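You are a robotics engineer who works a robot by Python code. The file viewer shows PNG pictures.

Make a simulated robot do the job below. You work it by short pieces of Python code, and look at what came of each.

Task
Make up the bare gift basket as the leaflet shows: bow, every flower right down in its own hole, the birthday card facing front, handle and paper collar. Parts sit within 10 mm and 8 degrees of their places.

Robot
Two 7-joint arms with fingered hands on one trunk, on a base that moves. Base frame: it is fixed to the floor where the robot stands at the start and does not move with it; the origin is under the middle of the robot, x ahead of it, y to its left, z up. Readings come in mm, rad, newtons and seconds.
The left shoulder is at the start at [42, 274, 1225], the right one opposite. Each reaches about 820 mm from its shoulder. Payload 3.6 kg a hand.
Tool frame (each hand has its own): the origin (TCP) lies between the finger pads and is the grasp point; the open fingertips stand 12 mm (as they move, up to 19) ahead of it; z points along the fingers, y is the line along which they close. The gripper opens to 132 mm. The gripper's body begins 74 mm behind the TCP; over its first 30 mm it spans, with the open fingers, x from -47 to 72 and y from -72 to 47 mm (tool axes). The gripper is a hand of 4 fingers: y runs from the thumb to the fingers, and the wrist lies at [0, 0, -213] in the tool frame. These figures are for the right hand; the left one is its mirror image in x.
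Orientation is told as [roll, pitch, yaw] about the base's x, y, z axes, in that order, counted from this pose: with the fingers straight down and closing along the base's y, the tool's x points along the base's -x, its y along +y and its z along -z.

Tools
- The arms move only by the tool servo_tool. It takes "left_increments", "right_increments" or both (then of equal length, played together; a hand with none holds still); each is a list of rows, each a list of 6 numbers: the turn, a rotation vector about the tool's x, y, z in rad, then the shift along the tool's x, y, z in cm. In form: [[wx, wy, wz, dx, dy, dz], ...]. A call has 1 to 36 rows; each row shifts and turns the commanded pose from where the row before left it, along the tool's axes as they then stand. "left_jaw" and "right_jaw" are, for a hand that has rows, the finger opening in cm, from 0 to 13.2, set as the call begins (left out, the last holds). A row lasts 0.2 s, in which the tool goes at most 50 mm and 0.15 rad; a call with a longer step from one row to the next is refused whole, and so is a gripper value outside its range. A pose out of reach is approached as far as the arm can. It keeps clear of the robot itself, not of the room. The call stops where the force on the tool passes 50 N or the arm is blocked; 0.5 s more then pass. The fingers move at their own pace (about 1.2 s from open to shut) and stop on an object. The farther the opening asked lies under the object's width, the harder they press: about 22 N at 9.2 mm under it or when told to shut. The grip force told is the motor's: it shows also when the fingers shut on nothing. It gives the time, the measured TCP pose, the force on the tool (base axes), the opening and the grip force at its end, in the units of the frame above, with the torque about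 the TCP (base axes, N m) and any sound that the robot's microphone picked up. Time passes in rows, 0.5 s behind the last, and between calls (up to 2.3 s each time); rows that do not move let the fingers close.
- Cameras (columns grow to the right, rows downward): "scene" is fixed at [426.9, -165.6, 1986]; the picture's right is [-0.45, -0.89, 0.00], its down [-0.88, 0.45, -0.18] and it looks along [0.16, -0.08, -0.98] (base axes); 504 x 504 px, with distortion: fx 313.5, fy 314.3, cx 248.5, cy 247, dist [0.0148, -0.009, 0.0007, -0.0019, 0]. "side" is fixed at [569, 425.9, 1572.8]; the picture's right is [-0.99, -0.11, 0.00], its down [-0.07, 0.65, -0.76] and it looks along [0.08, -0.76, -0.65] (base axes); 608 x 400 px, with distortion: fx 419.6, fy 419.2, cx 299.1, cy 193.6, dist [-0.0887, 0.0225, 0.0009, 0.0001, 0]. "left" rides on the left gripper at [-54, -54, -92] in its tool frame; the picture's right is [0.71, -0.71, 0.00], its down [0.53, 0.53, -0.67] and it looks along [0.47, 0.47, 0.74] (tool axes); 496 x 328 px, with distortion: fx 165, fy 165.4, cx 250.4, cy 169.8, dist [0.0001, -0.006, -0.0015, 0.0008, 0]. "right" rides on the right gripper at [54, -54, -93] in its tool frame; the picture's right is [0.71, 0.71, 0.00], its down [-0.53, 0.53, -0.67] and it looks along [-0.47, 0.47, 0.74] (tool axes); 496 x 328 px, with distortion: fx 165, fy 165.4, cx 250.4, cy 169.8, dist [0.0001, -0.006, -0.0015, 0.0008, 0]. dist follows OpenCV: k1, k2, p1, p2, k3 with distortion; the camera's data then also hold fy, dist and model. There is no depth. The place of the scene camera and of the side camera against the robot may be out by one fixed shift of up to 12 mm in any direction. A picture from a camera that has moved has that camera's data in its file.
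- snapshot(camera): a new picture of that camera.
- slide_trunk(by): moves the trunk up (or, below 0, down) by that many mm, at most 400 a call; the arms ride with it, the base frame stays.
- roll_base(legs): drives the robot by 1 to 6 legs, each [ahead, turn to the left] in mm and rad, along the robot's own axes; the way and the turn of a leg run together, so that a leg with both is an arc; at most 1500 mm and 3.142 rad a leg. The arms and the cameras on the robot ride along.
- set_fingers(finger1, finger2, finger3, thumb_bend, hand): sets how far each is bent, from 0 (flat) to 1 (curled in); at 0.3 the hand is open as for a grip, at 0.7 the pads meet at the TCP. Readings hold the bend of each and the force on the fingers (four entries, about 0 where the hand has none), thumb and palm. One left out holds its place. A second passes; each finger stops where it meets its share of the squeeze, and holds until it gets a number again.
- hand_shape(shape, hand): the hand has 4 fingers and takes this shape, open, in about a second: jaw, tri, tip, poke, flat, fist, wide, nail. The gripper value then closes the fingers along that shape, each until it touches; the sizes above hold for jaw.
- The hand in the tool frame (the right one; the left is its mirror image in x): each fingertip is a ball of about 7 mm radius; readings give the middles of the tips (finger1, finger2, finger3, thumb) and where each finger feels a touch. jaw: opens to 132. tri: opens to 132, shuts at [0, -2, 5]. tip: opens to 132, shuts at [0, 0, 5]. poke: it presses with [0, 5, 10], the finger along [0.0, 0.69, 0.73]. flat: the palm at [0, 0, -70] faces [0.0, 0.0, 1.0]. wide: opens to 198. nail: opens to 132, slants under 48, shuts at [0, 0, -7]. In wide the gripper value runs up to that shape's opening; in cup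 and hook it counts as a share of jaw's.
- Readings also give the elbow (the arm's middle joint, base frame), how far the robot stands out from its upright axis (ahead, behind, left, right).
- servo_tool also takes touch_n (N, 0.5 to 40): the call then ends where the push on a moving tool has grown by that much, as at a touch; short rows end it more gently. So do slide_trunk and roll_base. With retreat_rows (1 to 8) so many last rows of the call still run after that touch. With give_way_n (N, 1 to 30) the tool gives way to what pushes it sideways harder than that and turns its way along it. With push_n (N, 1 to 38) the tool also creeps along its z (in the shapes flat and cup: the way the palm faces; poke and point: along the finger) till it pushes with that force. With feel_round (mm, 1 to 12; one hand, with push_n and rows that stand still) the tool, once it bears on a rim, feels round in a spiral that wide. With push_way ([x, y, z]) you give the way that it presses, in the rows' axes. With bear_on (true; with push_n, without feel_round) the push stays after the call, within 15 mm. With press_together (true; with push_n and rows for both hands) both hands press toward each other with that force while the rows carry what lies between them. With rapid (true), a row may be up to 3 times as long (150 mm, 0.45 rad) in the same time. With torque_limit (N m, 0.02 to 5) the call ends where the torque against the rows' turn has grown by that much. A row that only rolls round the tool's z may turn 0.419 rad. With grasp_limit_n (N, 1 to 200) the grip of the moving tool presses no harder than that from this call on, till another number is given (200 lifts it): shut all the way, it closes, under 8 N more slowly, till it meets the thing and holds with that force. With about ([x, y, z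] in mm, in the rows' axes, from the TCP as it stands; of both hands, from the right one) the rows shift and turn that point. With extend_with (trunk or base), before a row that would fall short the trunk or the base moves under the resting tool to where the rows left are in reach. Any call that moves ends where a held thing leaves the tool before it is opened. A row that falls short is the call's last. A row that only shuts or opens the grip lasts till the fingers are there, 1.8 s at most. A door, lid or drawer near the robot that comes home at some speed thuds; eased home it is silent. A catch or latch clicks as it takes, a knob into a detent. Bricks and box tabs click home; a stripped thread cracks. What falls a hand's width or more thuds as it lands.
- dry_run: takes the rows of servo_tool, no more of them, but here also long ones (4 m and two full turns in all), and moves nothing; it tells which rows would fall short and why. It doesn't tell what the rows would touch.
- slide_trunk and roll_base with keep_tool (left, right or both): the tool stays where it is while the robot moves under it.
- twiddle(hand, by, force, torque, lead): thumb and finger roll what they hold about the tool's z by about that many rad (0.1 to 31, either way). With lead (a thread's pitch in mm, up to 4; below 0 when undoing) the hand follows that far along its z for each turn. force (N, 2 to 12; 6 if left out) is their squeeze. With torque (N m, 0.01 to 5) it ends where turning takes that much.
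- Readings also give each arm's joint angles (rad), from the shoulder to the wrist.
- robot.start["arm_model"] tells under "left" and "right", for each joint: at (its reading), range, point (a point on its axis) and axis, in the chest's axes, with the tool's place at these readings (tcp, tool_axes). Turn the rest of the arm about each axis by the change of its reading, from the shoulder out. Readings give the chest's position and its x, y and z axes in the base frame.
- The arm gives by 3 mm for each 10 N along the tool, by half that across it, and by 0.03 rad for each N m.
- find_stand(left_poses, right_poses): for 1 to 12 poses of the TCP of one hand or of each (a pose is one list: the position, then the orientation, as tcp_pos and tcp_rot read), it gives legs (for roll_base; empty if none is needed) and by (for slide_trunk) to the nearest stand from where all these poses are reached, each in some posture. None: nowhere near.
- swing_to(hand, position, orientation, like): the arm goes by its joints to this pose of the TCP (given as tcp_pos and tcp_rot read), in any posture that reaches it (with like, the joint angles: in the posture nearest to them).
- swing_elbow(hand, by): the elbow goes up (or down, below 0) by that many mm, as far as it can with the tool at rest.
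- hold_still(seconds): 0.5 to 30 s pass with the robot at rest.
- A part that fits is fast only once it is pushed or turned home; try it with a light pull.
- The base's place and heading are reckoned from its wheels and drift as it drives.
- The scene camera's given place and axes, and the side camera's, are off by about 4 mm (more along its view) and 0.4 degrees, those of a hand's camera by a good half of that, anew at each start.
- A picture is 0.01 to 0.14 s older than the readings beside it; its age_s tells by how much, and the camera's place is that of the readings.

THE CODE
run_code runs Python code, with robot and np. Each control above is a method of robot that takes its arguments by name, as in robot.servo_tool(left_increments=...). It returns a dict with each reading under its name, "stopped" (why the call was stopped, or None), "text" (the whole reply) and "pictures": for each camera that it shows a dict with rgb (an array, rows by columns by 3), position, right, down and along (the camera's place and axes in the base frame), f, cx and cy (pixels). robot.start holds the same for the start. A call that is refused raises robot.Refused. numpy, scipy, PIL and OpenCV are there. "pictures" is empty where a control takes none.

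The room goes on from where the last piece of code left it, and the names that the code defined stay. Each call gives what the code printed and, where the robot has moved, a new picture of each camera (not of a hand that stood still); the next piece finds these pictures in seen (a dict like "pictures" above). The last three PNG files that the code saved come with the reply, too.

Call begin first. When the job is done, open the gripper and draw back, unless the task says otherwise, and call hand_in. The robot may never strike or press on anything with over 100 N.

Request:
begin()

```text
The code runs in /workdir/runs/start0.
time_s: 0.0
left_tcp_pos: [413.6, -67.7, 1204.8]
left_tcp_rot: [0.0, -0.001, 0.0]
left_wrist_force: [0.2, -0.2, 0.0]
left_ft_torque: [0.0, 0.02, 0.0]
left_width: 132.1
left_grasp_force: 0.0
left_shape: jaw
left_bend: [0.3, 0.3, 0.3, 0.3]
left_finger forces: [0.1, 0.0, 0.1, 0.0, 0.0, 0.0]
left_fingertips: [[-72.7, -0.4, 5.1], [-0.7, 73.1, 4.9], [73.6, 0.4, 5.2], [-1.2, -73.1, 5.1]]
left_joint angles: [1.948, 0.237, -1.051, 1.115, -1.347, 1.868, -0.215]
left_elbow: [326.5, 193.1, 1329.2]
right_tcp_pos: [325.8, -385.2, 1164.5]
right_tcp_rot: [0.001, 0.0, 0.0]
right_wrist_force: [-0.3, 0.5, -0.1]
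right_ft_torque: [-0.02, 0.01, -0.03]
right_width: 132.1
right_grasp_force: 0.1
right_shape: jaw
right_bend: [0.3, 0.3, 0.3, 0.3]
right_finger forces: [0.1, 0.0, 0.0, 0.1, 0.1, 0.0]
right_fingertips: [[72.2, 0.0, 5.0], [0.0, 71.5, 4.9], [-72.3, 0.1, 5.5], [-0.3, -73.0, 5.4]]
right_joint angles: [-0.054, 2.358, 0.241, 2.03, -0.798, 1.347, 2.049]
right_elbow: [61.9, -496.9, 1421.6]
trunk travel left (down, up): [-475.0, 201.0]
robot x, y, heading: [-1.4, 1.6, 0.001]
stands out: [494.0, 250.0, 349.0, 576.0]
chest position: [4.4, -0.8, 1197.1]
chest axes: [[0.9999, 0.0, -0.0155], [0.0, 1.0, 0.0001], [0.0155, -0.0001, 0.9999]]
at 0 s; pictures: scene, right, left, side
```

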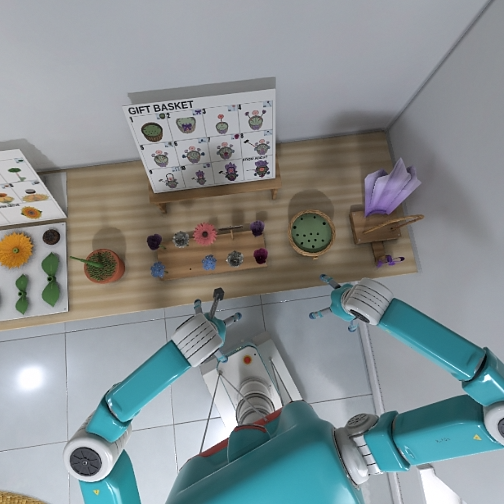

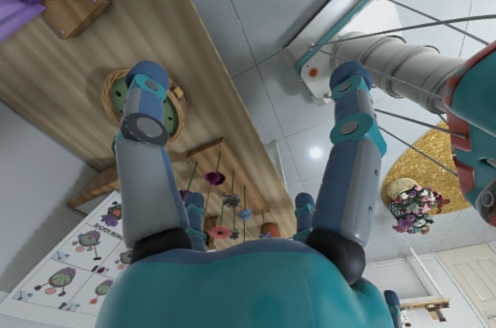

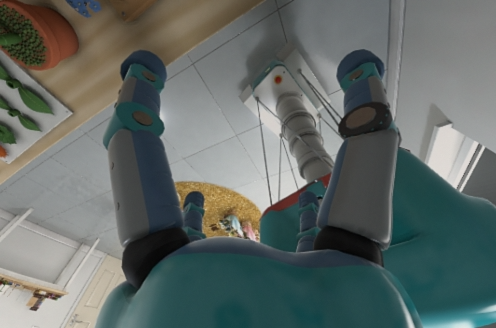

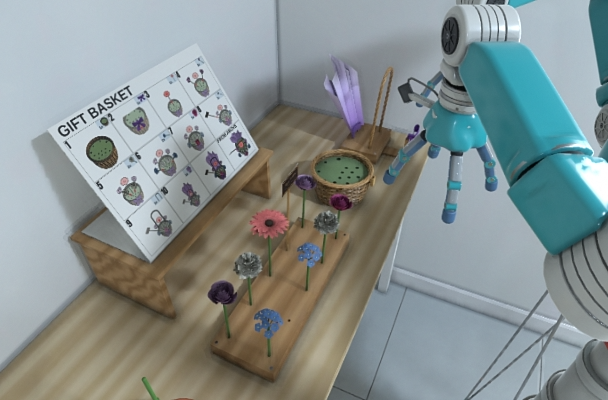

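```python
import numpy as np, cv2
from PIL import Image
print(robot.start.keys())
P=robot.start['pictures']
for k,v in P.items():
    print(k,{a:(b if a!='rgb' else b.shape) for a,b in v.items()})
def crop(rgb,x0,y0,x1,y1,s,name):
    im=Image.fromarray(np.asarray(rgb).astype(np.uint8)).crop((x0,y0,x1,y1)).resize((int((x1-x0)*s),int((y1-y0)*s)),Image.LANCZOS)
    im.save(name)
crop(P['scene']['rgb'],115,80,290,205,7,'a.png')
crop(P['scene']['rgb'],130,140,440,300,4,'b.png')
crop(P['side']['rgb'],40,30,440,400,3,'c.png')
print(robot.start['arm_model'])
```

```text
dict_keys(['stopped', 'text', 'time_s', 'left_tcp_pos', 'left_tcp_rot', 'left_wrist_force', 'left_ft_torque', 'left_width', 'left_grasp_force', 'left_shape', 'left_bend', 'left_finger forces', 'left_fingertips', 'left_joint angles', 'left_elbow', 'right_tcp_pos', 'right_tcp_rot', 'right_wrist_force', 'right_ft_torque', 'right_width', 'right_grasp_force', 'right_shape', 'right_bend', 'right_finger forces', 'right_fingertips', 'right_joint angles', 'right_elbow', 'trunk travel left (down, up)', 'robot x, y, heading', 'stands out', 'chest position', 'chest axes', 'pictures', 'arm_model'])
scene {'position': array([ 426.9, -165.6, 1986. ]), 'right': array([-0.4529, -0.8915,  0.    ]), 'down': array([-0.8766,  0.4454, -0.182 ]), 'along': array([ 0.1623, -0.0824, -0.9833]), 'f': 313.5, 'cx': 248.5, 'cy': 247.0, 'fy': 314.3, 'dist': array([ 0.0148, -0.009 ,  0.0007, -0.0019,  0.    ]), 'model': 'radial', 'age_s': 0.089, 'rgb': (504, 504, 3)}
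right {'position': array([ 272.7, -439.2, 1259.1]), 'right': array([-0.7074,  0.7069,  0.0032]), 'down': array([0.5269, 0.5242, 0.669 ]), 'along': array([ 0.4712,  0.4749, -0.7433]), 'f': 165.0, 'cx': 250.4, 'cy': 169.8, 'fy': 165.4, 'dist': array([ 0.0001, -0.006 , -0.0015,  0.0008,  0.    ]), 'model': 'radial', 'age_s': 0.111, 'rgb': (328, 496, 3)}
left {'position': array([ 466.6, -121.8, 1297.3]), 'right': array([-0.7073, -0.7069,  0.0009]), 'down': array([-0.5248,  0.5259,  0.6694]), 'along': array([-0.4737,  0.4731, -0.7428]), 'f': 165.0, 'cx': 250.4, 'cy': 169.8, 'fy': 165.4, 'dist': array([ 0.0001, -0.006 , -0.0015,  0.0008,  0.    ]), 'model': 'radial', 'age_s': 0.105, 'rgb': (328, 496, 3)}
side {'position': array([ 569. ,  425.9, 1572.8]), 'right': array([-0.9941, -0.1085,  0.    ]), 'down': array([-0.0704,  0.6455, -0.7605]), 'along': array([ 0.0825, -0.7561, -0.6493]), 'f': 419.6, 'cx': 299.1, 'cy': 193.6, 'fy': 419.2, 'dist': array([-0.0887,  0.0225,  0.0009,  0.0001,  0.    ]), 'model': 'radial', 'age_s': 0.114, 'rgb': (400, 608, 3)}
{'left': {'at': [1.94726, 0.23736, -1.05121, 1.11509, -1.34809, 1.86768, -0.21433], 'range': [[-1.15192, 2.96706], [-0.40143, 2.56563], [-2.56563, 2.56563], [0.03491, 2.51327], [-2.86234, 2.86234], [-2.00713, 2.00713], [-3.00197, 3.00197]], 'point': [[19.1, 214.6, 1.5], [37.8, 274.6, 27.8], [124.6, 258.8, 58.9], [320.5, 194.2, 136.4], [366.1, 115.9, 170.2], [405.1, -67.1, 228.1], [406.0, -67.1, 173.1]], 'axis': [[0.0002, -0.9554, -0.2955], [-0.3683, -0.2748, 0.8882], [-0.9279, 0.1681, -0.3327], [0.2909, -0.2316, -0.9283], [-0.1991, 0.9344, -0.2954], [0.977, 0.2129, 0.0151], [-0.0155, -0.0001, 0.9999]], 'slides': [False, False, False, False, False, False, False], 'tcp': [408.4, -67.0, 15.2], 'tool_axes': [[-0.9999, -0.0002, -0.0155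], [-0.0002, 1.0, 0.0001], [0.0155, 0.0001, -0.9999]]}, 'right': {'at': [-0.05428, 2.35864, 0.24033, 2.02929, -0.79796, 1.34705, 2.04954], 'range': [[-1.15192, 2.96706], [-0.40143, 2.56563], [-2.56563, 2.56563], [0.03491, 2.51327], [-2.86234, 2.86234], [-2.00713, 2.00713], [-3.00197, 3.00197]], 'point': [[19.1, -214.5, 1.5], [18.0, -282.5, 1.5], [20.3, -348.6, 67.8], [54.4, -498.2, 225.9], [147.8, -473.2, 226.9], [317.9, -385.2, 186.2], [318.8, -385.1, 131.2]], 'axis': [[-0.0002, -0.9553, 0.2956], [-0.9986, 0.016, 0.0511], [0.0249, -0.7055, 0.7083], [-0.1916, 0.692, 0.696], [0.8688, 0.4495, -0.2077], [-0.4606, 0.8876, -0.0061], [0.0158, 0.0013, -0.9999]], 'slides': [False, False, False, False, False, False, False], 'tcp': [321.3, -384.9, -26.7], 'tool_axes': [[-0.9999, 0.0, -0.0158], [0.0, 1.0, 0.0013], [0.0158, 0.0013, -0.9999]]}}
at 0 s; pictures: a.png, b.png, c.png
```

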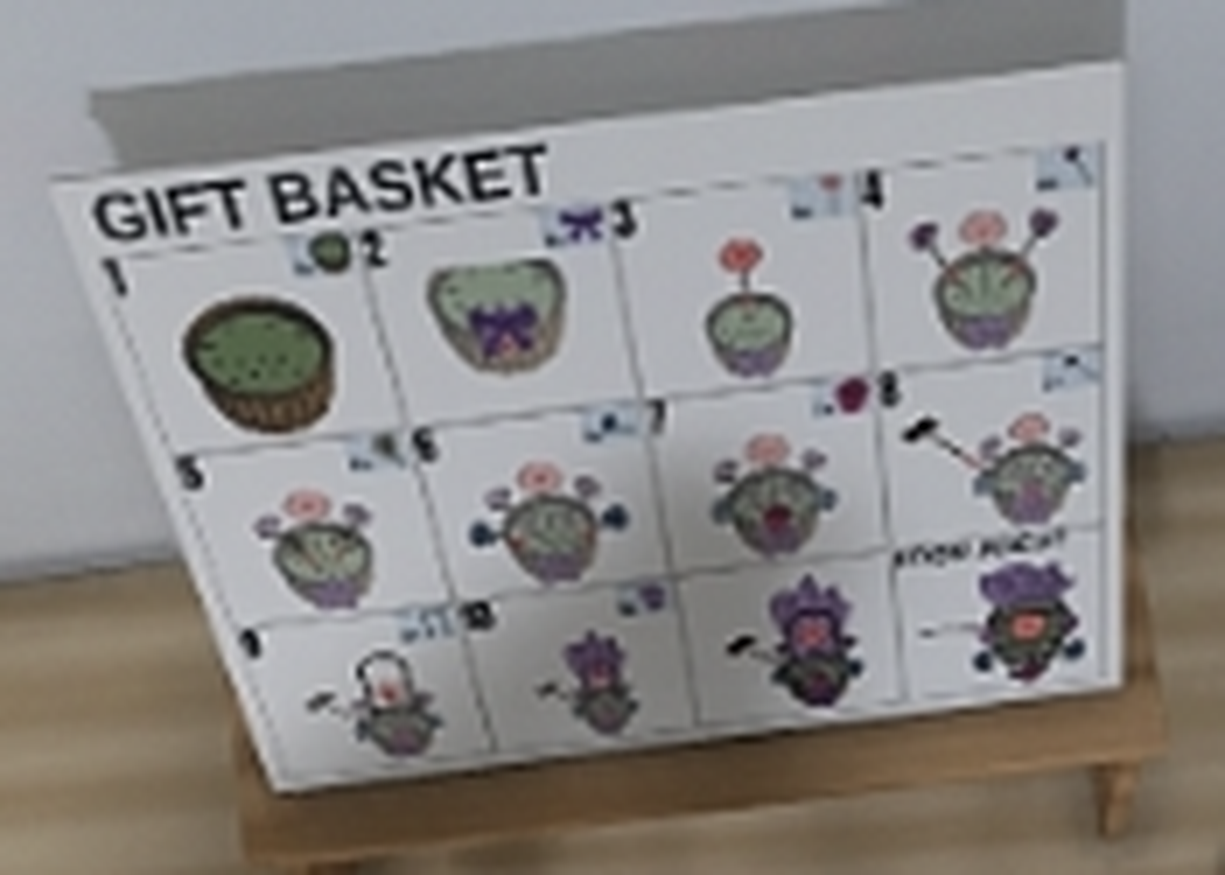

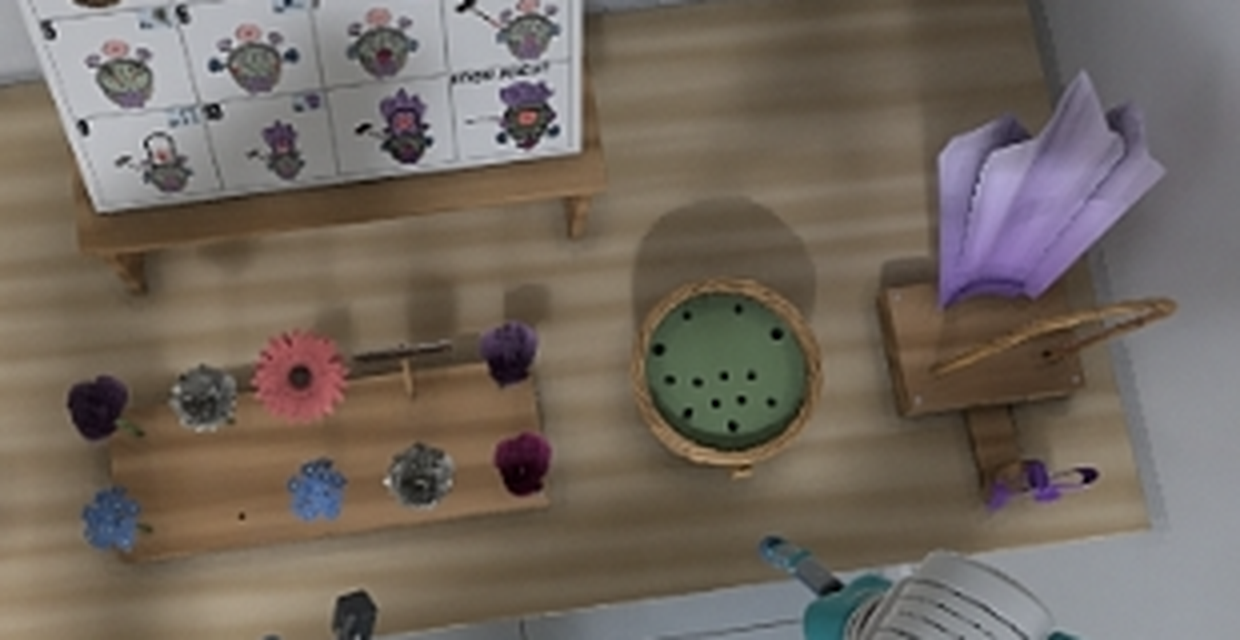

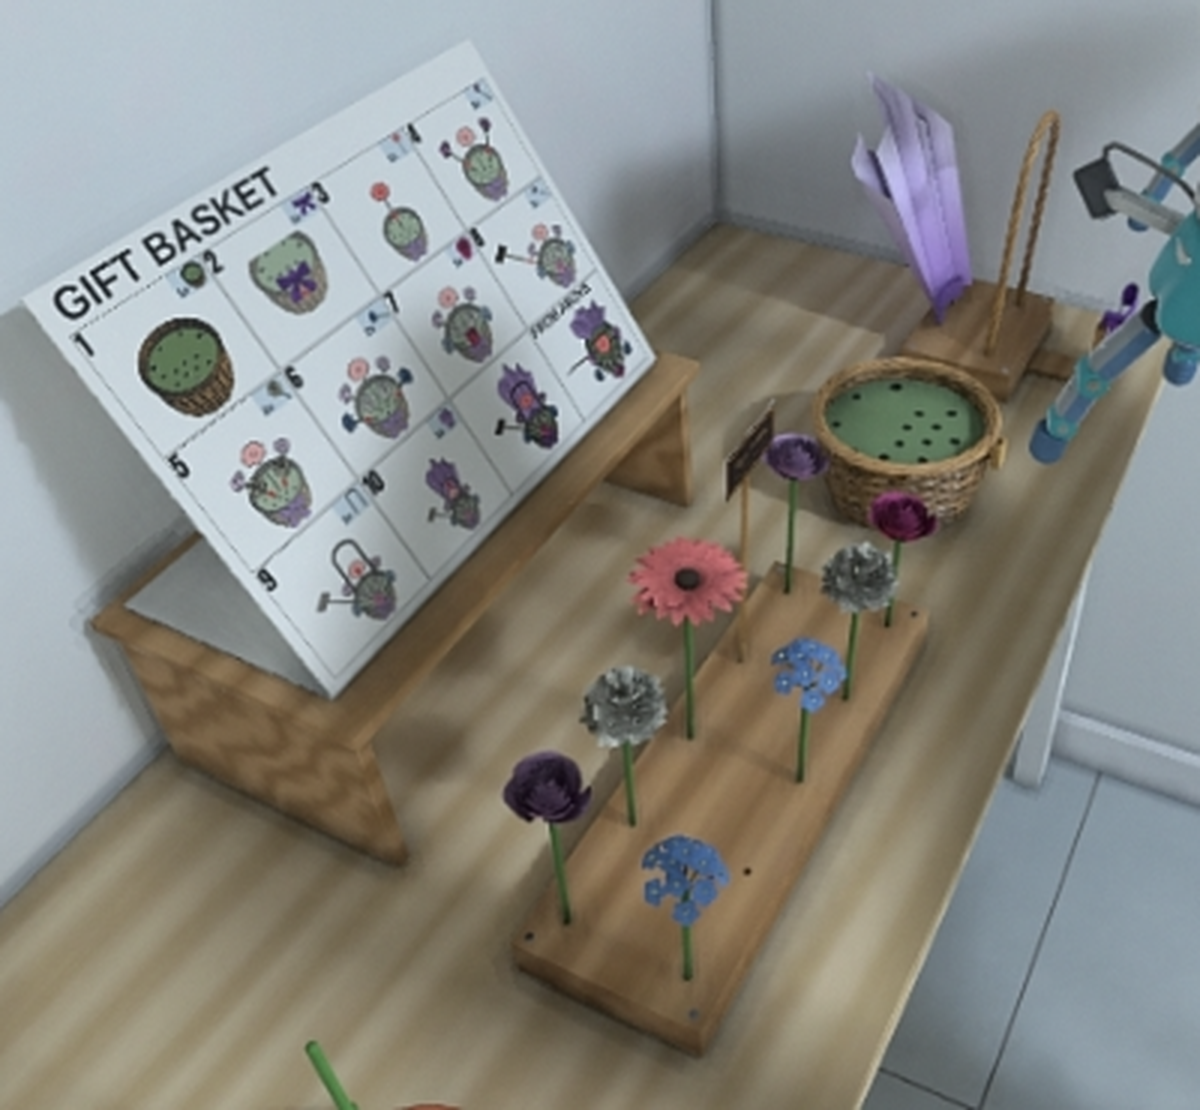

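```python
from scipy.spatial.transform import Rotation as Rot
np.set_printoptions(precision=3,suppress=True,linewidth=160)
R0=np.diag([-1.,1,-1])
def rpy2R(r): return Rot.from_euler('xyz',r).as_matrix()@R0
def R2rpy(R): return Rot.from_matrix(R@R0).as_euler('xyz')
def camK(c): return np.array([[c['f'],0,c['cx']],[0,c.get('fy',c['f']),c['cy']],[0,0,1.]])
def camR(c):
    M=np.array([c['right'],c['down'],c['along']],float)
    U,_,Vt=np.linalg.svd(M); return U@Vt
def proj(c,X):
    X=np.atleast_2d(np.array(X,float))
    Y=(X-c['position'])@camR(c).T
    uv,_=cv2.projectPoints(Y,np.zeros(3),np.zeros(3),camK(c),np.array(c['dist'],float))
    return uv.reshape(-1,2)
def ray(c,uv):
    uv=np.array(uv,float).reshape(-1,1,2)
    n=cv2.undistortPointsIter(uv,camK(c),np.array(c['dist'],float),None,None,(3,50,1e-9)).reshape(-1,2)
    d=np.c_[n,np.ones(len(n))]@camR(c)
    d/=np.linalg.norm(d,axis=1)[:,None]
    return d if len(d)>1 else d[0]
def tri(obs):
    A=np.zeros((3,3));b=np.zeros(3)
    L=[]
    for c,uv in obs:
        d=ray(c,uv);M=np.eye(3)-np.outer(d,d);A+=M;b+=M@c['position'];L.append((M,c['position']))
    X=np.linalg.solve(A,b)
    return X,np.array([np.linalg.norm(M@(X-p)) for M,p in L])
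def onz(c,uv,z):
    d=ray(c,uv);p=np.array(c['position']);return p+d*(z-p[2])/d[2]
def onplane(c,uv,p0,n):
    d=ray(c,uv);p=np.array(c['position']);return p+d*((np.array(p0)-p)@n)/(d@n)
S0=P['scene'];D0=P['side']
def sb(x,y): return (130+(x+.5)/4-.5,140+(y+.5)/4-.5)
def sa(x,y): return (115+(x+.5)/7-.5,80+(y+.5)/7-.5)
def sc(x,y): return (40+(x+.5)/3-.5,30+(y+.5)/3-.5)
pts={'leafTL':(sa(50,182),sc(22,300)),'leafTR':(sa(1124,63),sc(470,42)),'leafBL':(sa(275,793),sc(333,697)),'leafBR':(sa(1122,685),sc(656,357)),
'gerb':(sb(301,376),sc(686,578)),'emptyhole':(sb(242,516),sc(747,871)),'fronthole':(sb(732,426),sc(968,441)),
'handleL':(sb(658,349),sc(838,424)),'handleR':(sb(777,334),sc(897,387)),'handletop':(sb(1172,305),sc(1050,114)),'collartip':(sb(1086,70),sc(872,72)),
'hook':(sb(742,472),sc(1000,450)),'mag':(sb(522,463),sc(905,515)),'purpR':(sb(509,350),sc(797,456)),'purpL':(sb(98,406),sc(547,786)),'blueL':(sb(110,518),sc(686,872)),
'hlegL':(sb(935,372),sc(992,352)),'hlegR':(sb(1046,354),sc(1022,303))}
for k,(a,b) in pts.items():
    print(k,*tri([(S0,a),(D0,b)]))
```

```text
leafTL [1047.436 -102.053 1221.198] [3.577 3.577]
leafTR [ 910.821 -494.9   1218.001] [2.087 2.087]
leafBL [903.685 -49.316 970.392] [2.279 2.279]
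leafBR [ 768.988 -441.682  968.807] [1.093 1.093]
gerb [ 690.705 -142.928 1005.857] [0.033 0.033]
emptyhole [640.27  -35.06  844.697] [0.113 0.113]
fronthole [ 502.251 -462.339  886.189] [5.347 5.347]
handleL [ 603.186 -431.99   915.271] [8.18 8.18]
handleR [ 563.04  -542.395  881.316] [0.542 0.542]
handletop [ 428.015 -759.402 1064.903] [3.373 3.373]
collartip [ 609.858 -784.598 1089.54 ] [2.131 2.131]
hook [ 468.207 -451.559  885.462] [0.874 0.874]
mag [ 552.638 -273.097  959.024] [1.189 1.189]
purpR [ 636.793 -304.05   983.081] [2.276 2.276]
purpL [746.058  14.291 989.069] [0.91 0.91]
blueL [662.897  46.978 967.886] [1.514 1.514]
hlegL [ 468.199 -668.838  843.253] [1.411 1.411]
hlegR [ 434.593 -770.397  842.396] [2.89 2.89]
at 0 s; pictures: none, as the robot has not moved
```

```python
th=np.arctan2(-0.327,0.945)
for nm,uv in {'edgeR':(417,272),'edgeM':(260,292),'edgeL':(5,330),'backR':(385,131),'backL':(60,169)}.items():
    for z in (815,):
        X=onz(S0,uv,z);print(nm,X,'u',X[:2]@[-0.327,-0.945],'v',X[:2]@[0.945,-0.327])
for nm,uv in {'wall1':(362,330),'wall2':(372,410),'basef1':(200,366),'basef2':(262,340)}.items():
    X=onz(S0,uv,0);print(nm,X,'u',X[:2]@[-0.327,-0.945],'v',X[:2]@[0.945,-0.327])
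print(tri([(S0,(386,131)),(D0,sc(720,223))]))
print(tri([(S0,sb(577,240)),(D0,sc(690,503))]))
crop(S0['rgb'],0,0,504,504,2.5,'a.png')
crop(P['right']['rgb'],0,0,496,328,3,'b.png')
print(robot.start['text'])
```

```text
edgeR [ 250.317 -782.987  815.   ] u 658.0691514246159 v 492.5868430963868
edgeM [ 450.339 -225.242  815.   ] u 65.5928825035673 v 499.2240826208196
edgeL [746.501 651.21  815.   ] u -859.4990823906942 v 492.49782969768296
backR [ 795.4   -976.805  815.   ] u 662.9853043698331 v 1071.068464054848
backL [1236.695  258.1    815.   ] u -648.3035471857878 v 1084.2785515697742
wall1 [ -21.083 -719.546    0.   ] u 686.8647148454781 v 215.36821924506197
wall2 [-436.708 -539.88     0.   ] u 652.9898414044563 v -236.1479238826202
basef1 [240.504 255.014   0.   ] u -319.63286273661447 v 143.88728201242003
basef2 [ 204.333 -145.184    0.   ] u 70.38178692918811 v 240.56979048571986
(array([ 798.533, -991.955,  798.369]), array([0.217, 0.217]))
(array([ 744.987, -438.82 ,  808.736]), array([0.6, 0.6]))
time_s: 0.0
left_tcp_pos: [413.6, -67.7, 1204.8]
left_tcp_rot: [0.0, -0.001, 0.0]
left_wrist_force: [0.2, -0.2, 0.0]
left_ft_torque: [0.0, 0.02, 0.0]
left_width: 132.1
left_grasp_force: 0.0
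left_shape: jaw
left_bend: [0.3, 0.3, 0.3, 0.3]
left_finger forces: [0.1, 0.0, 0.1, 0.0, 0.0, 0.0]
left_fingertips: [[-72.7, -0.4, 5.1], [-0.7, 73.1, 4.9], [73.6, 0.4, 5.2], [-1.2, -73.1, 5.1]]
left_joint angles: [1.948, 0.237, -1.051, 1.115, -1.347, 1.868, -0.215]
left_elbow: [326.5, 193.1, 1329.2]
right_tcp_pos: [325.8, -385.2, 1164.5]
right_tcp_rot: [0.001, 0.0, 0.0]
right_wrist_force: [-0.3, 0.5, -0.1]
right_ft_torque: [-0.02, 0.01, -0.03]
right_width: 132.1
right_grasp_force: 0.1
right_shape: jaw
right_bend: [0.3, 0.3, 0.3, 0.3]
right_finger forces: [0.1, 0.0, 0.0, 0.1, 0.1, 0.0]
right_fingertips: [[72.2, 0.0, 5.0], [0.0, 71.5, 4.9], [-72.3, 0.1, 5.5], [-0.3, -73.0, 5.4]]
right_joint angles: [-0.054, 2.358, 0.241, 2.03, -0.798, 1.347, 2.049]
right_elbow: [61.9, -496.9, 1421.6]
trunk travel left (down, up): [-475.0, 201.0]
robot x, y, heading: [-1.4, 1.6, 0.001]
stands out: [494.0, 250.0, 349.0, 576.0]
chest position: [4.4, -0.8, 1197.1]
chest axes: [[0.9999, 0.0, -0.0155], [0.0, 1.0, 0.0001], [0.0155, -0.0001, 0.9999]]
at 0 s; pictures: a.png, b.png
```

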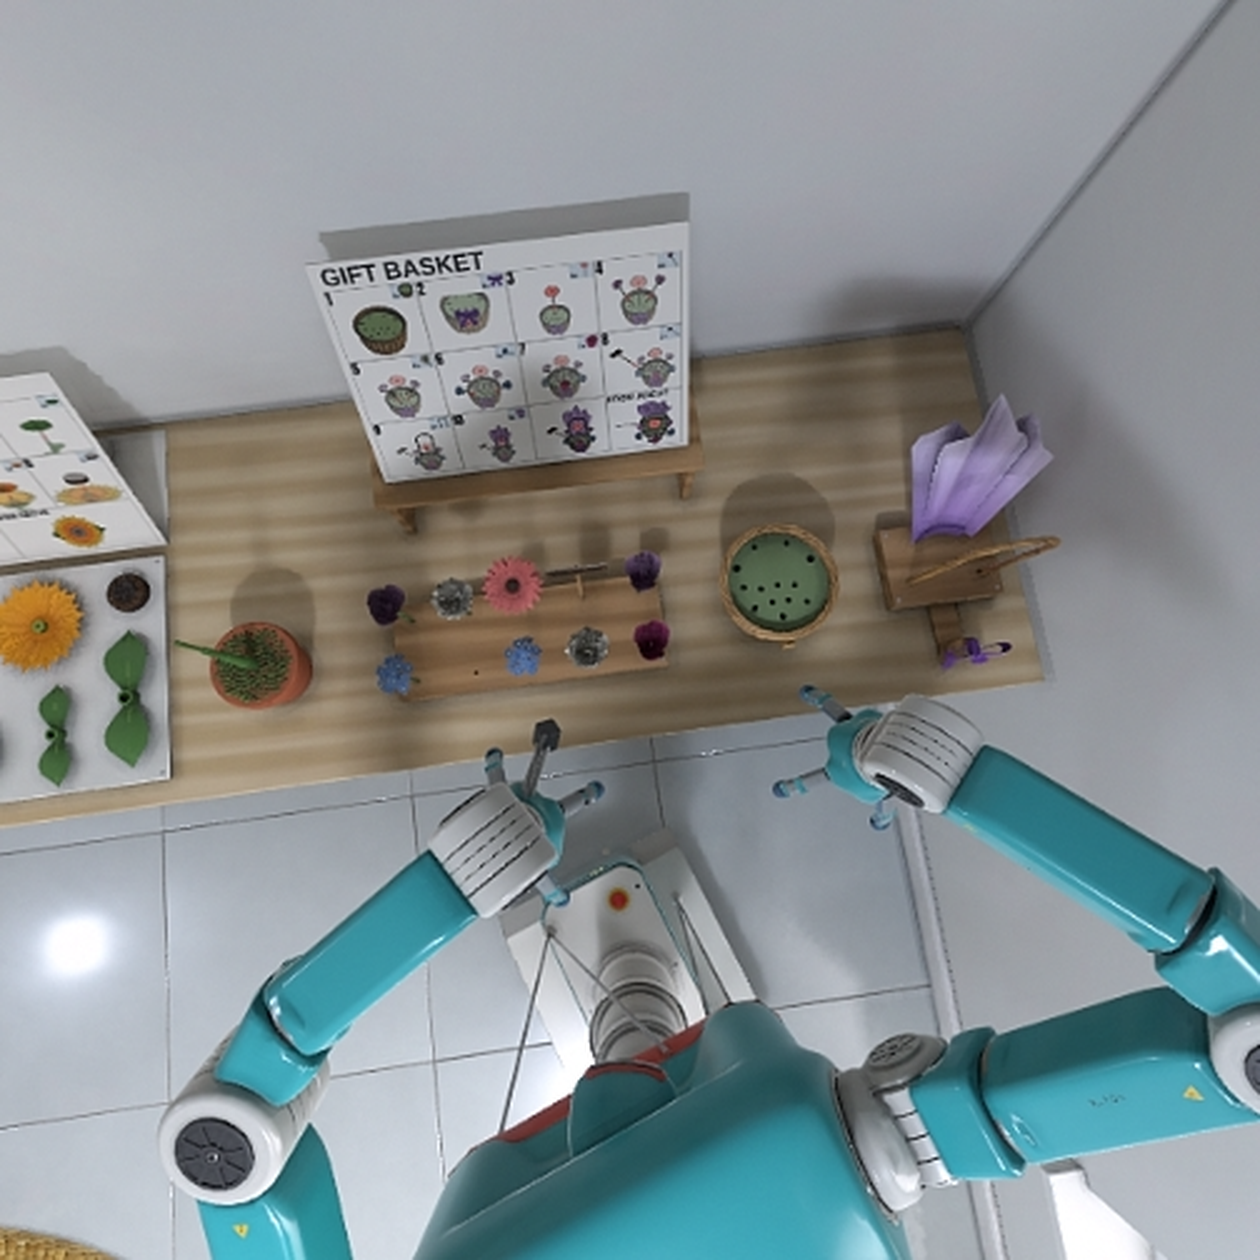

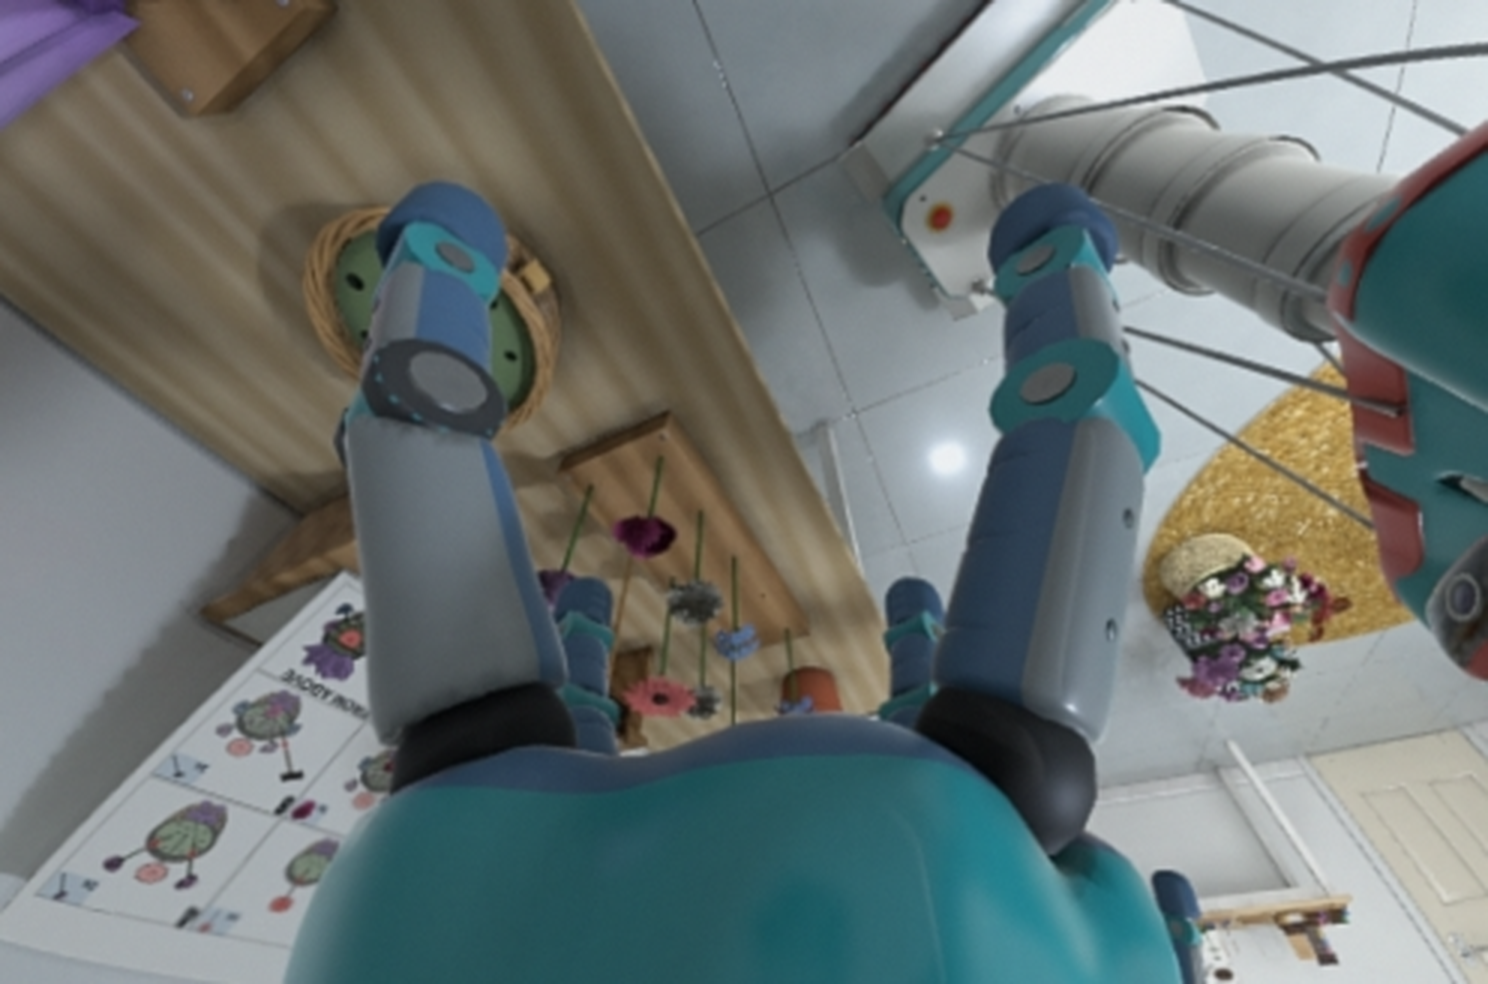

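```python
import pickle,os
TH=-np.radians(19.09)
RT=Rot.from_euler('z',TH).as_matrix()   # table -> base
def toT(p): return RT.T@np.array(p,float)
def toB(p): return RT@np.array(p,float)
def camT(c):
    d=dict(c)
    for k in ('position','right','down','along'): d[k]=toT(c[k])
    d['rgb']=np.array(c['rgb']); return d
ST={k:v for k,v in robot.start.items() if k!='pictures'}
def upd(r):
    ST.update({k:v for k,v in r.items() if k!='pictures'}); return r
def pose(h): return toT(ST[h+'_tcp_pos']), RT.T@rpy2R(ST[h+'_tcp_rot'])
def frc(h): return toT(ST[h+'_wrist_force'])
def show(h):
    p,R=pose(h)
    print(h,'p',p.round(1),'z',R[:,2],'y',R[:,1],'F',frc(h).round(1),'w',ST[h+'_width'],'g',ST[h+'_grasp_force'],'elb',toT(ST[h+'_elbow']).round(0),'q',np.round(ST[h+'_joint angles'],2),'stop',ST.get('stopped'))
def rows_between(p0,Ra,p1,Rb,step=25.,rstep=0.1,nmin=1):
    rv=Rot.from_matrix(Ra.T@Rb).as_rotvec()
    n=int(max(nmin,np.ceil(np.linalg.norm(p1-p0)/step),np.ceil(np.linalg.norm(rv)/rstep)))
    rows=[];R=Ra.copy();dR=Rot.from_rotvec(rv/n).as_matrix()
    for i in range(n):
        d=R.T@((p1-p0)/n)
        rows.append([*map(float,rv/n),*map(float,d/10)]);R=R@dR
    return rows
def servo(h,rows,jaw=None,**kw):
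    a={h+'_increments':rows}
    if jaw is not None:a[h+'_jaw']=jaw
    return upd(robot.servo_tool(**a,**kw))
def move(h,p=None,R=None,step=25.,rstep=0.1,jaw=None,nmin=1,**kw):
    p0,Ra=pose(h)
    p=p0 if p is None else np.array(p,float); R=Ra if R is None else R
    rows=rows_between(p0,Ra,p,R,step,rstep,nmin)
    for i in range(0,len(rows),36):
        r=servo(h,rows[i:i+36],jaw,**kw)
        if r['stopped']: print('STOPPED',r['stopped']);break
    return r
def dry(h,wps):
    p0,Ra=pose(h);rows=[]
    for p,R in wps:
        p=np.array(p,float)
        rows+=rows_between(p0,Ra,p,R,80,0.25);p0,Ra=p,R
    r=robot.dry_run(**{h+'_increments':rows});return r
def frame(z,y):
    z=np.array(z,float);z/=np.linalg.norm(z);y=np.array(y,float);y=y-z*(y@z);y/=np.linalg.norm(y)
    return np.c_[np.cross(y,z),y,z]
def snap(cam):
    r=robot.snapshot(camera=cam)
    return camT(r['pictures'][cam])
S0T,D0T=camT(S0),camT(D0)
r=upd(robot.roll_base(legs=[[0,float(TH)],[200,0]]))
print(r['text'])
show('left');show('right')
```

```text
time_s: 3.3
left_tcp_pos: [555.7, -264.5, 1204.8]
left_tcp_rot: [0.0, 0.001, -0.344]
left_wrist_force: [0.1, -0.4, -0.4]
left_ft_torque: [-0.04, 0.01, 0.01]
left_width: 132.1
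left_grasp_force: 0.0
left_shape: jaw
left_bend: [0.3, 0.3, 0.3, 0.3]
left_finger forces: [0.0, 0.1, 0.0, 0.0, 0.1, 0.1]
left_fingertips: [[-72.7, -0.4, 5.1], [-0.7, 73.1, 4.9], [73.6, 0.4, 5.2], [-1.2, -73.1, 5.1]]
left_joint angles: [1.946, 0.237, -1.052, 1.117, -1.347, 1.868, -0.215]
left_elbow: [563.0, 11.4, 1327.3]
right_tcp_pos: [367.0, -534.4, 1163.9]
right_tcp_rot: [0.001, 0.001, -0.345]
right_wrist_force: [-0.8, 0.3, 0.3]
right_ft_torque: [0.05, 0.01, -0.02]
right_width: 132.1
right_grasp_force: 0.0
right_shape: jaw
right_bend: [0.3, 0.3, 0.3, 0.3]
right_finger forces: [0.0, 0.1, 0.1, 0.1, 0.0, 0.0]
right_fingertips: [[72.2, 0.0, 5.0], [0.0, 71.5, 4.9], [-72.3, 0.1, 5.5], [-0.3, -73.0, 5.4]]
right_joint angles: [-0.054, 2.36, 0.239, 2.03, -0.798, 1.346, 2.049]
right_elbow: [79.4, -549.9, 1426.1]
trunk travel left (down, up): [-475.0, 201.0]
robot x, y, heading: [192.5, -59.4, -0.341]
stands out: [494.0, 260.0, 348.0, 576.0]
chest position: [193.9, -65.0, 1198.3]
chest axes: [[0.9415, -0.3366, -0.0152], [0.3367, 0.9416, 0.0002], [0.0143, -0.0053, 0.9999]]
left p [ 611.6  -68.2 1204.8] z [-0.001  0.    -1.   ] y [0.011 1.    0.   ] F [ 0.2 -0.3 -0.4] w 132.1 g 0.0 elb [ 528.  195. 1327.] q [ 1.95  0.24 -1.05  1.12 -1.35  1.87 -0.22] stop None
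right p [ 521.6 -385.  1163.9] z [-0.001  0.001 -1.   ] y [0.012 1.    0.001] F [-0.9  0.   0.3] w 132.1 g 0.0 elb [ 255. -494. 1426.] q [-0.05  2.36  0.24  2.03 -0.8   1.35  2.05] stop None
at 3 s; pictures: scene, right, left, side
```

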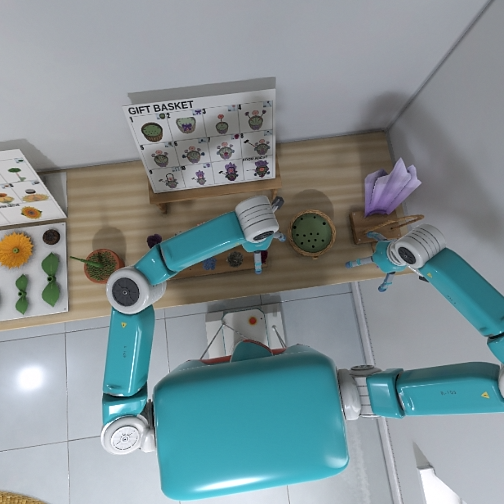

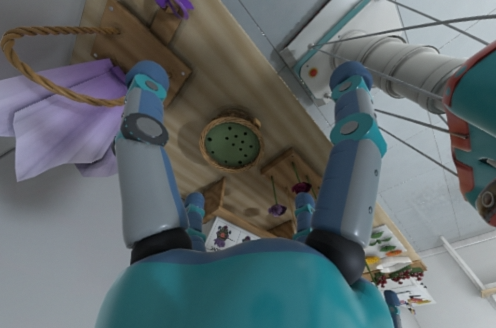

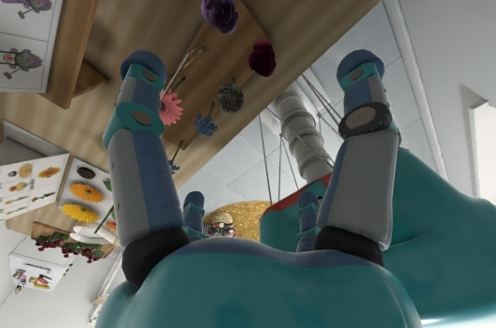

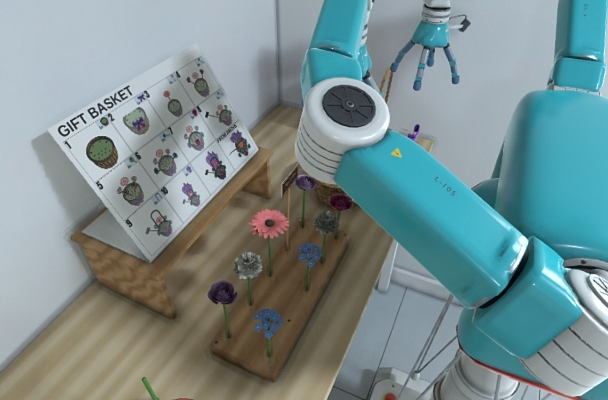

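```python
def hinfo(h):
    print(ST[h+'_shape'],'w',ST[h+'_width'],'bend',ST[h+'_bend'],'tips',ST[h+'_fingertips'],'ff',ST[h+'_finger forces'])
def mosaic(ims,cols,name,s=1):
    h=max(i.shape[0] for i in ims);w=max(i.shape[1] for i in ims)
    rows=(len(ims)+cols-1)//cols
    M=np.zeros((rows*h,cols*w,3),np.uint8)
    for k,i in enumerate(ims):
        M[(k//cols)*h:(k//cols)*h+i.shape[0],(k%cols)*w:(k%cols)*w+i.shape[1]]=i
    im=Image.fromarray(M)
    if s!=1: im=im.resize((int(im.width*s),int(im.height*s)),Image.LANCZOS)
    im.save(name)
ims=[];ims2=[]
Z=[[0]*6]
for sh,jaws in [('jaw',[5,0]),('tri',[5,0]),('tip',[5,0]),('nail',[2,0]),('wide',[None]),('flat',[None]),('fist',[None]),('poke',[None])]:
    upd(robot.hand_shape(shape=sh,hand='right'))
    for j in jaws:
        if j is not None: servo('right',Z*3,j)
        hinfo('right')
        ims.append(snap('right')['rgb']);ims2.append(cv2.resize(snap('side')['rgb'][0:110,375:495],None,fx=3,fy=3,interpolation=cv2.INTER_CUBIC))
upd(robot.hand_shape(shape='jaw',hand='right'))
mosaic(ims,3,'a.png');mosaic(ims2,4,'b.png')
```

```text
jaw w 50.3 bend [0.55, 0.55, 0.55, 0.55] tips [[31.1, -0.6, 5.6], [0.8, 31.0, 4.4], [-30.6, 0.2, 4.7], [0.4, -32.3, 5.4]] ff [0.0, 0.0, 0.1, 0.1, 0.1, 0.0]
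jaw w 0.2 bend [0.7, 0.71, 0.7, 0.7] tips [[7.1, 0.0, 5.3], [0.3, 5.0, 5.1], [-7.2, 0.3, 5.3], [-0.3, -3.3, 4.9]] ff [0.0, 0.0, 0.0, 0.1, 0.1, 0.1]
tri w 49.7 bend [0.56, 0.55, 0.56, 0.55] tips [[31.0, -0.4, 5.1], [-0.6, 30.7, 4.7], [-31.2, 0.1, 4.4], [0.8, -32.0, 4.6]] ff [0.0, 0.1, 0.0, 0.1, 0.0, 0.0]
tri w 0.1 bend [0.7, 0.71, 0.7, 0.7] tips [[5.9, 0.6, 5.9], [-0.1, 5.2, 4.4], [-6.3, 0.7, 6.1], [0.2, -4.4, 5.8]] ff [0.0, 0.0, 0.1, 0.0, 0.0, 0.1]
tip w 51.0 bend [0.09, 0.55, 0.09, 0.55] tips [[92.1, -0.8, -6.6], [-0.4, 32.1, 5.3], [-91.7, -0.3, -5.6], [-0.3, -30.8, 5.5]] ff [0.1, 0.0, 0.1, 0.0, 0.0, 0.0]
tip w 0.1 bend [0.16, 0.71, 0.16, 0.7] tips [[84.6, -1.1, -1.1], [-0.3, 6.3, 3.9], [-84.3, 0.2, -1.3], [-0.1, -1.2, 4.9]] ff [0.0, 0.1, 0.0, 0.0, 0.1, 0.1]
nail w 20.1 bend [0.04, 0.7, 0.04, 0.57] tips [[96.2, -0.5, -10.2], [-0.6, 16.4, -7.1], [-97.2, -0.2, -9.4], [-0.5, -17.4, -7.6]] ff [0.0, 0.1, 0.0, 0.0, 0.0, 0.0]
nail w 0.0 bend [0.16, 0.76, 0.16, 0.89] tips [[85.9, 0.4, -1.9], [0.1, 4.6, -7.6], [-85.4, -0.3, -1.7], [-0.1, -2.9, -8.0]] ff [0.0, 0.0, 0.0, 0.1, 0.1, 0.0]
wide w 194.6 bend [0.0, 0.0, 0.0, 0.07] tips [[103.5, 0.2, -15.7], [0.3, 100.4, -14.3], [-102.8, -0.1, -15.6], [-0.4, -102.1, -16.6]] ff [0.1, 0.1, 0.0, 0.0, 0.1, 0.0]
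flat w 0.0 bend [0.55, 0.54, 0.55, 0.78] tips [[23.6, -1.2, 13.7], [0.2, 25.3, 13.9], [-24.2, -0.2, 14.7], [0.3, 15.7, -2.0]] ff [0.0, 0.0, 0.0, 0.0, 0.1, 0.0]
fist w 0.0 bend [0.73, 0.71, 0.74, 0.75] tips [[3.1, -0.4, 1.1], [0.3, 5.5, 3.2], [-3.0, -0.4, -0.9], [-0.1, 5.1, -10.7]] ff [0.1, 0.1, 0.0, 0.1, 0.0, 0.0]
poke w 0.0 bend [0.77, 0.77, 0.77, 0.88] tips [[17.3, -0.4, -24.3], [0.2, 18.9, -24.1], [-17.4, 0.1, -25.7], [-0.9, 2.2, 4.3]] ff [0.1, 0.1, 0.0, 0.1, 0.1, 0.0]
at 34 s; pictures: scene, side, a.png, b.png
```

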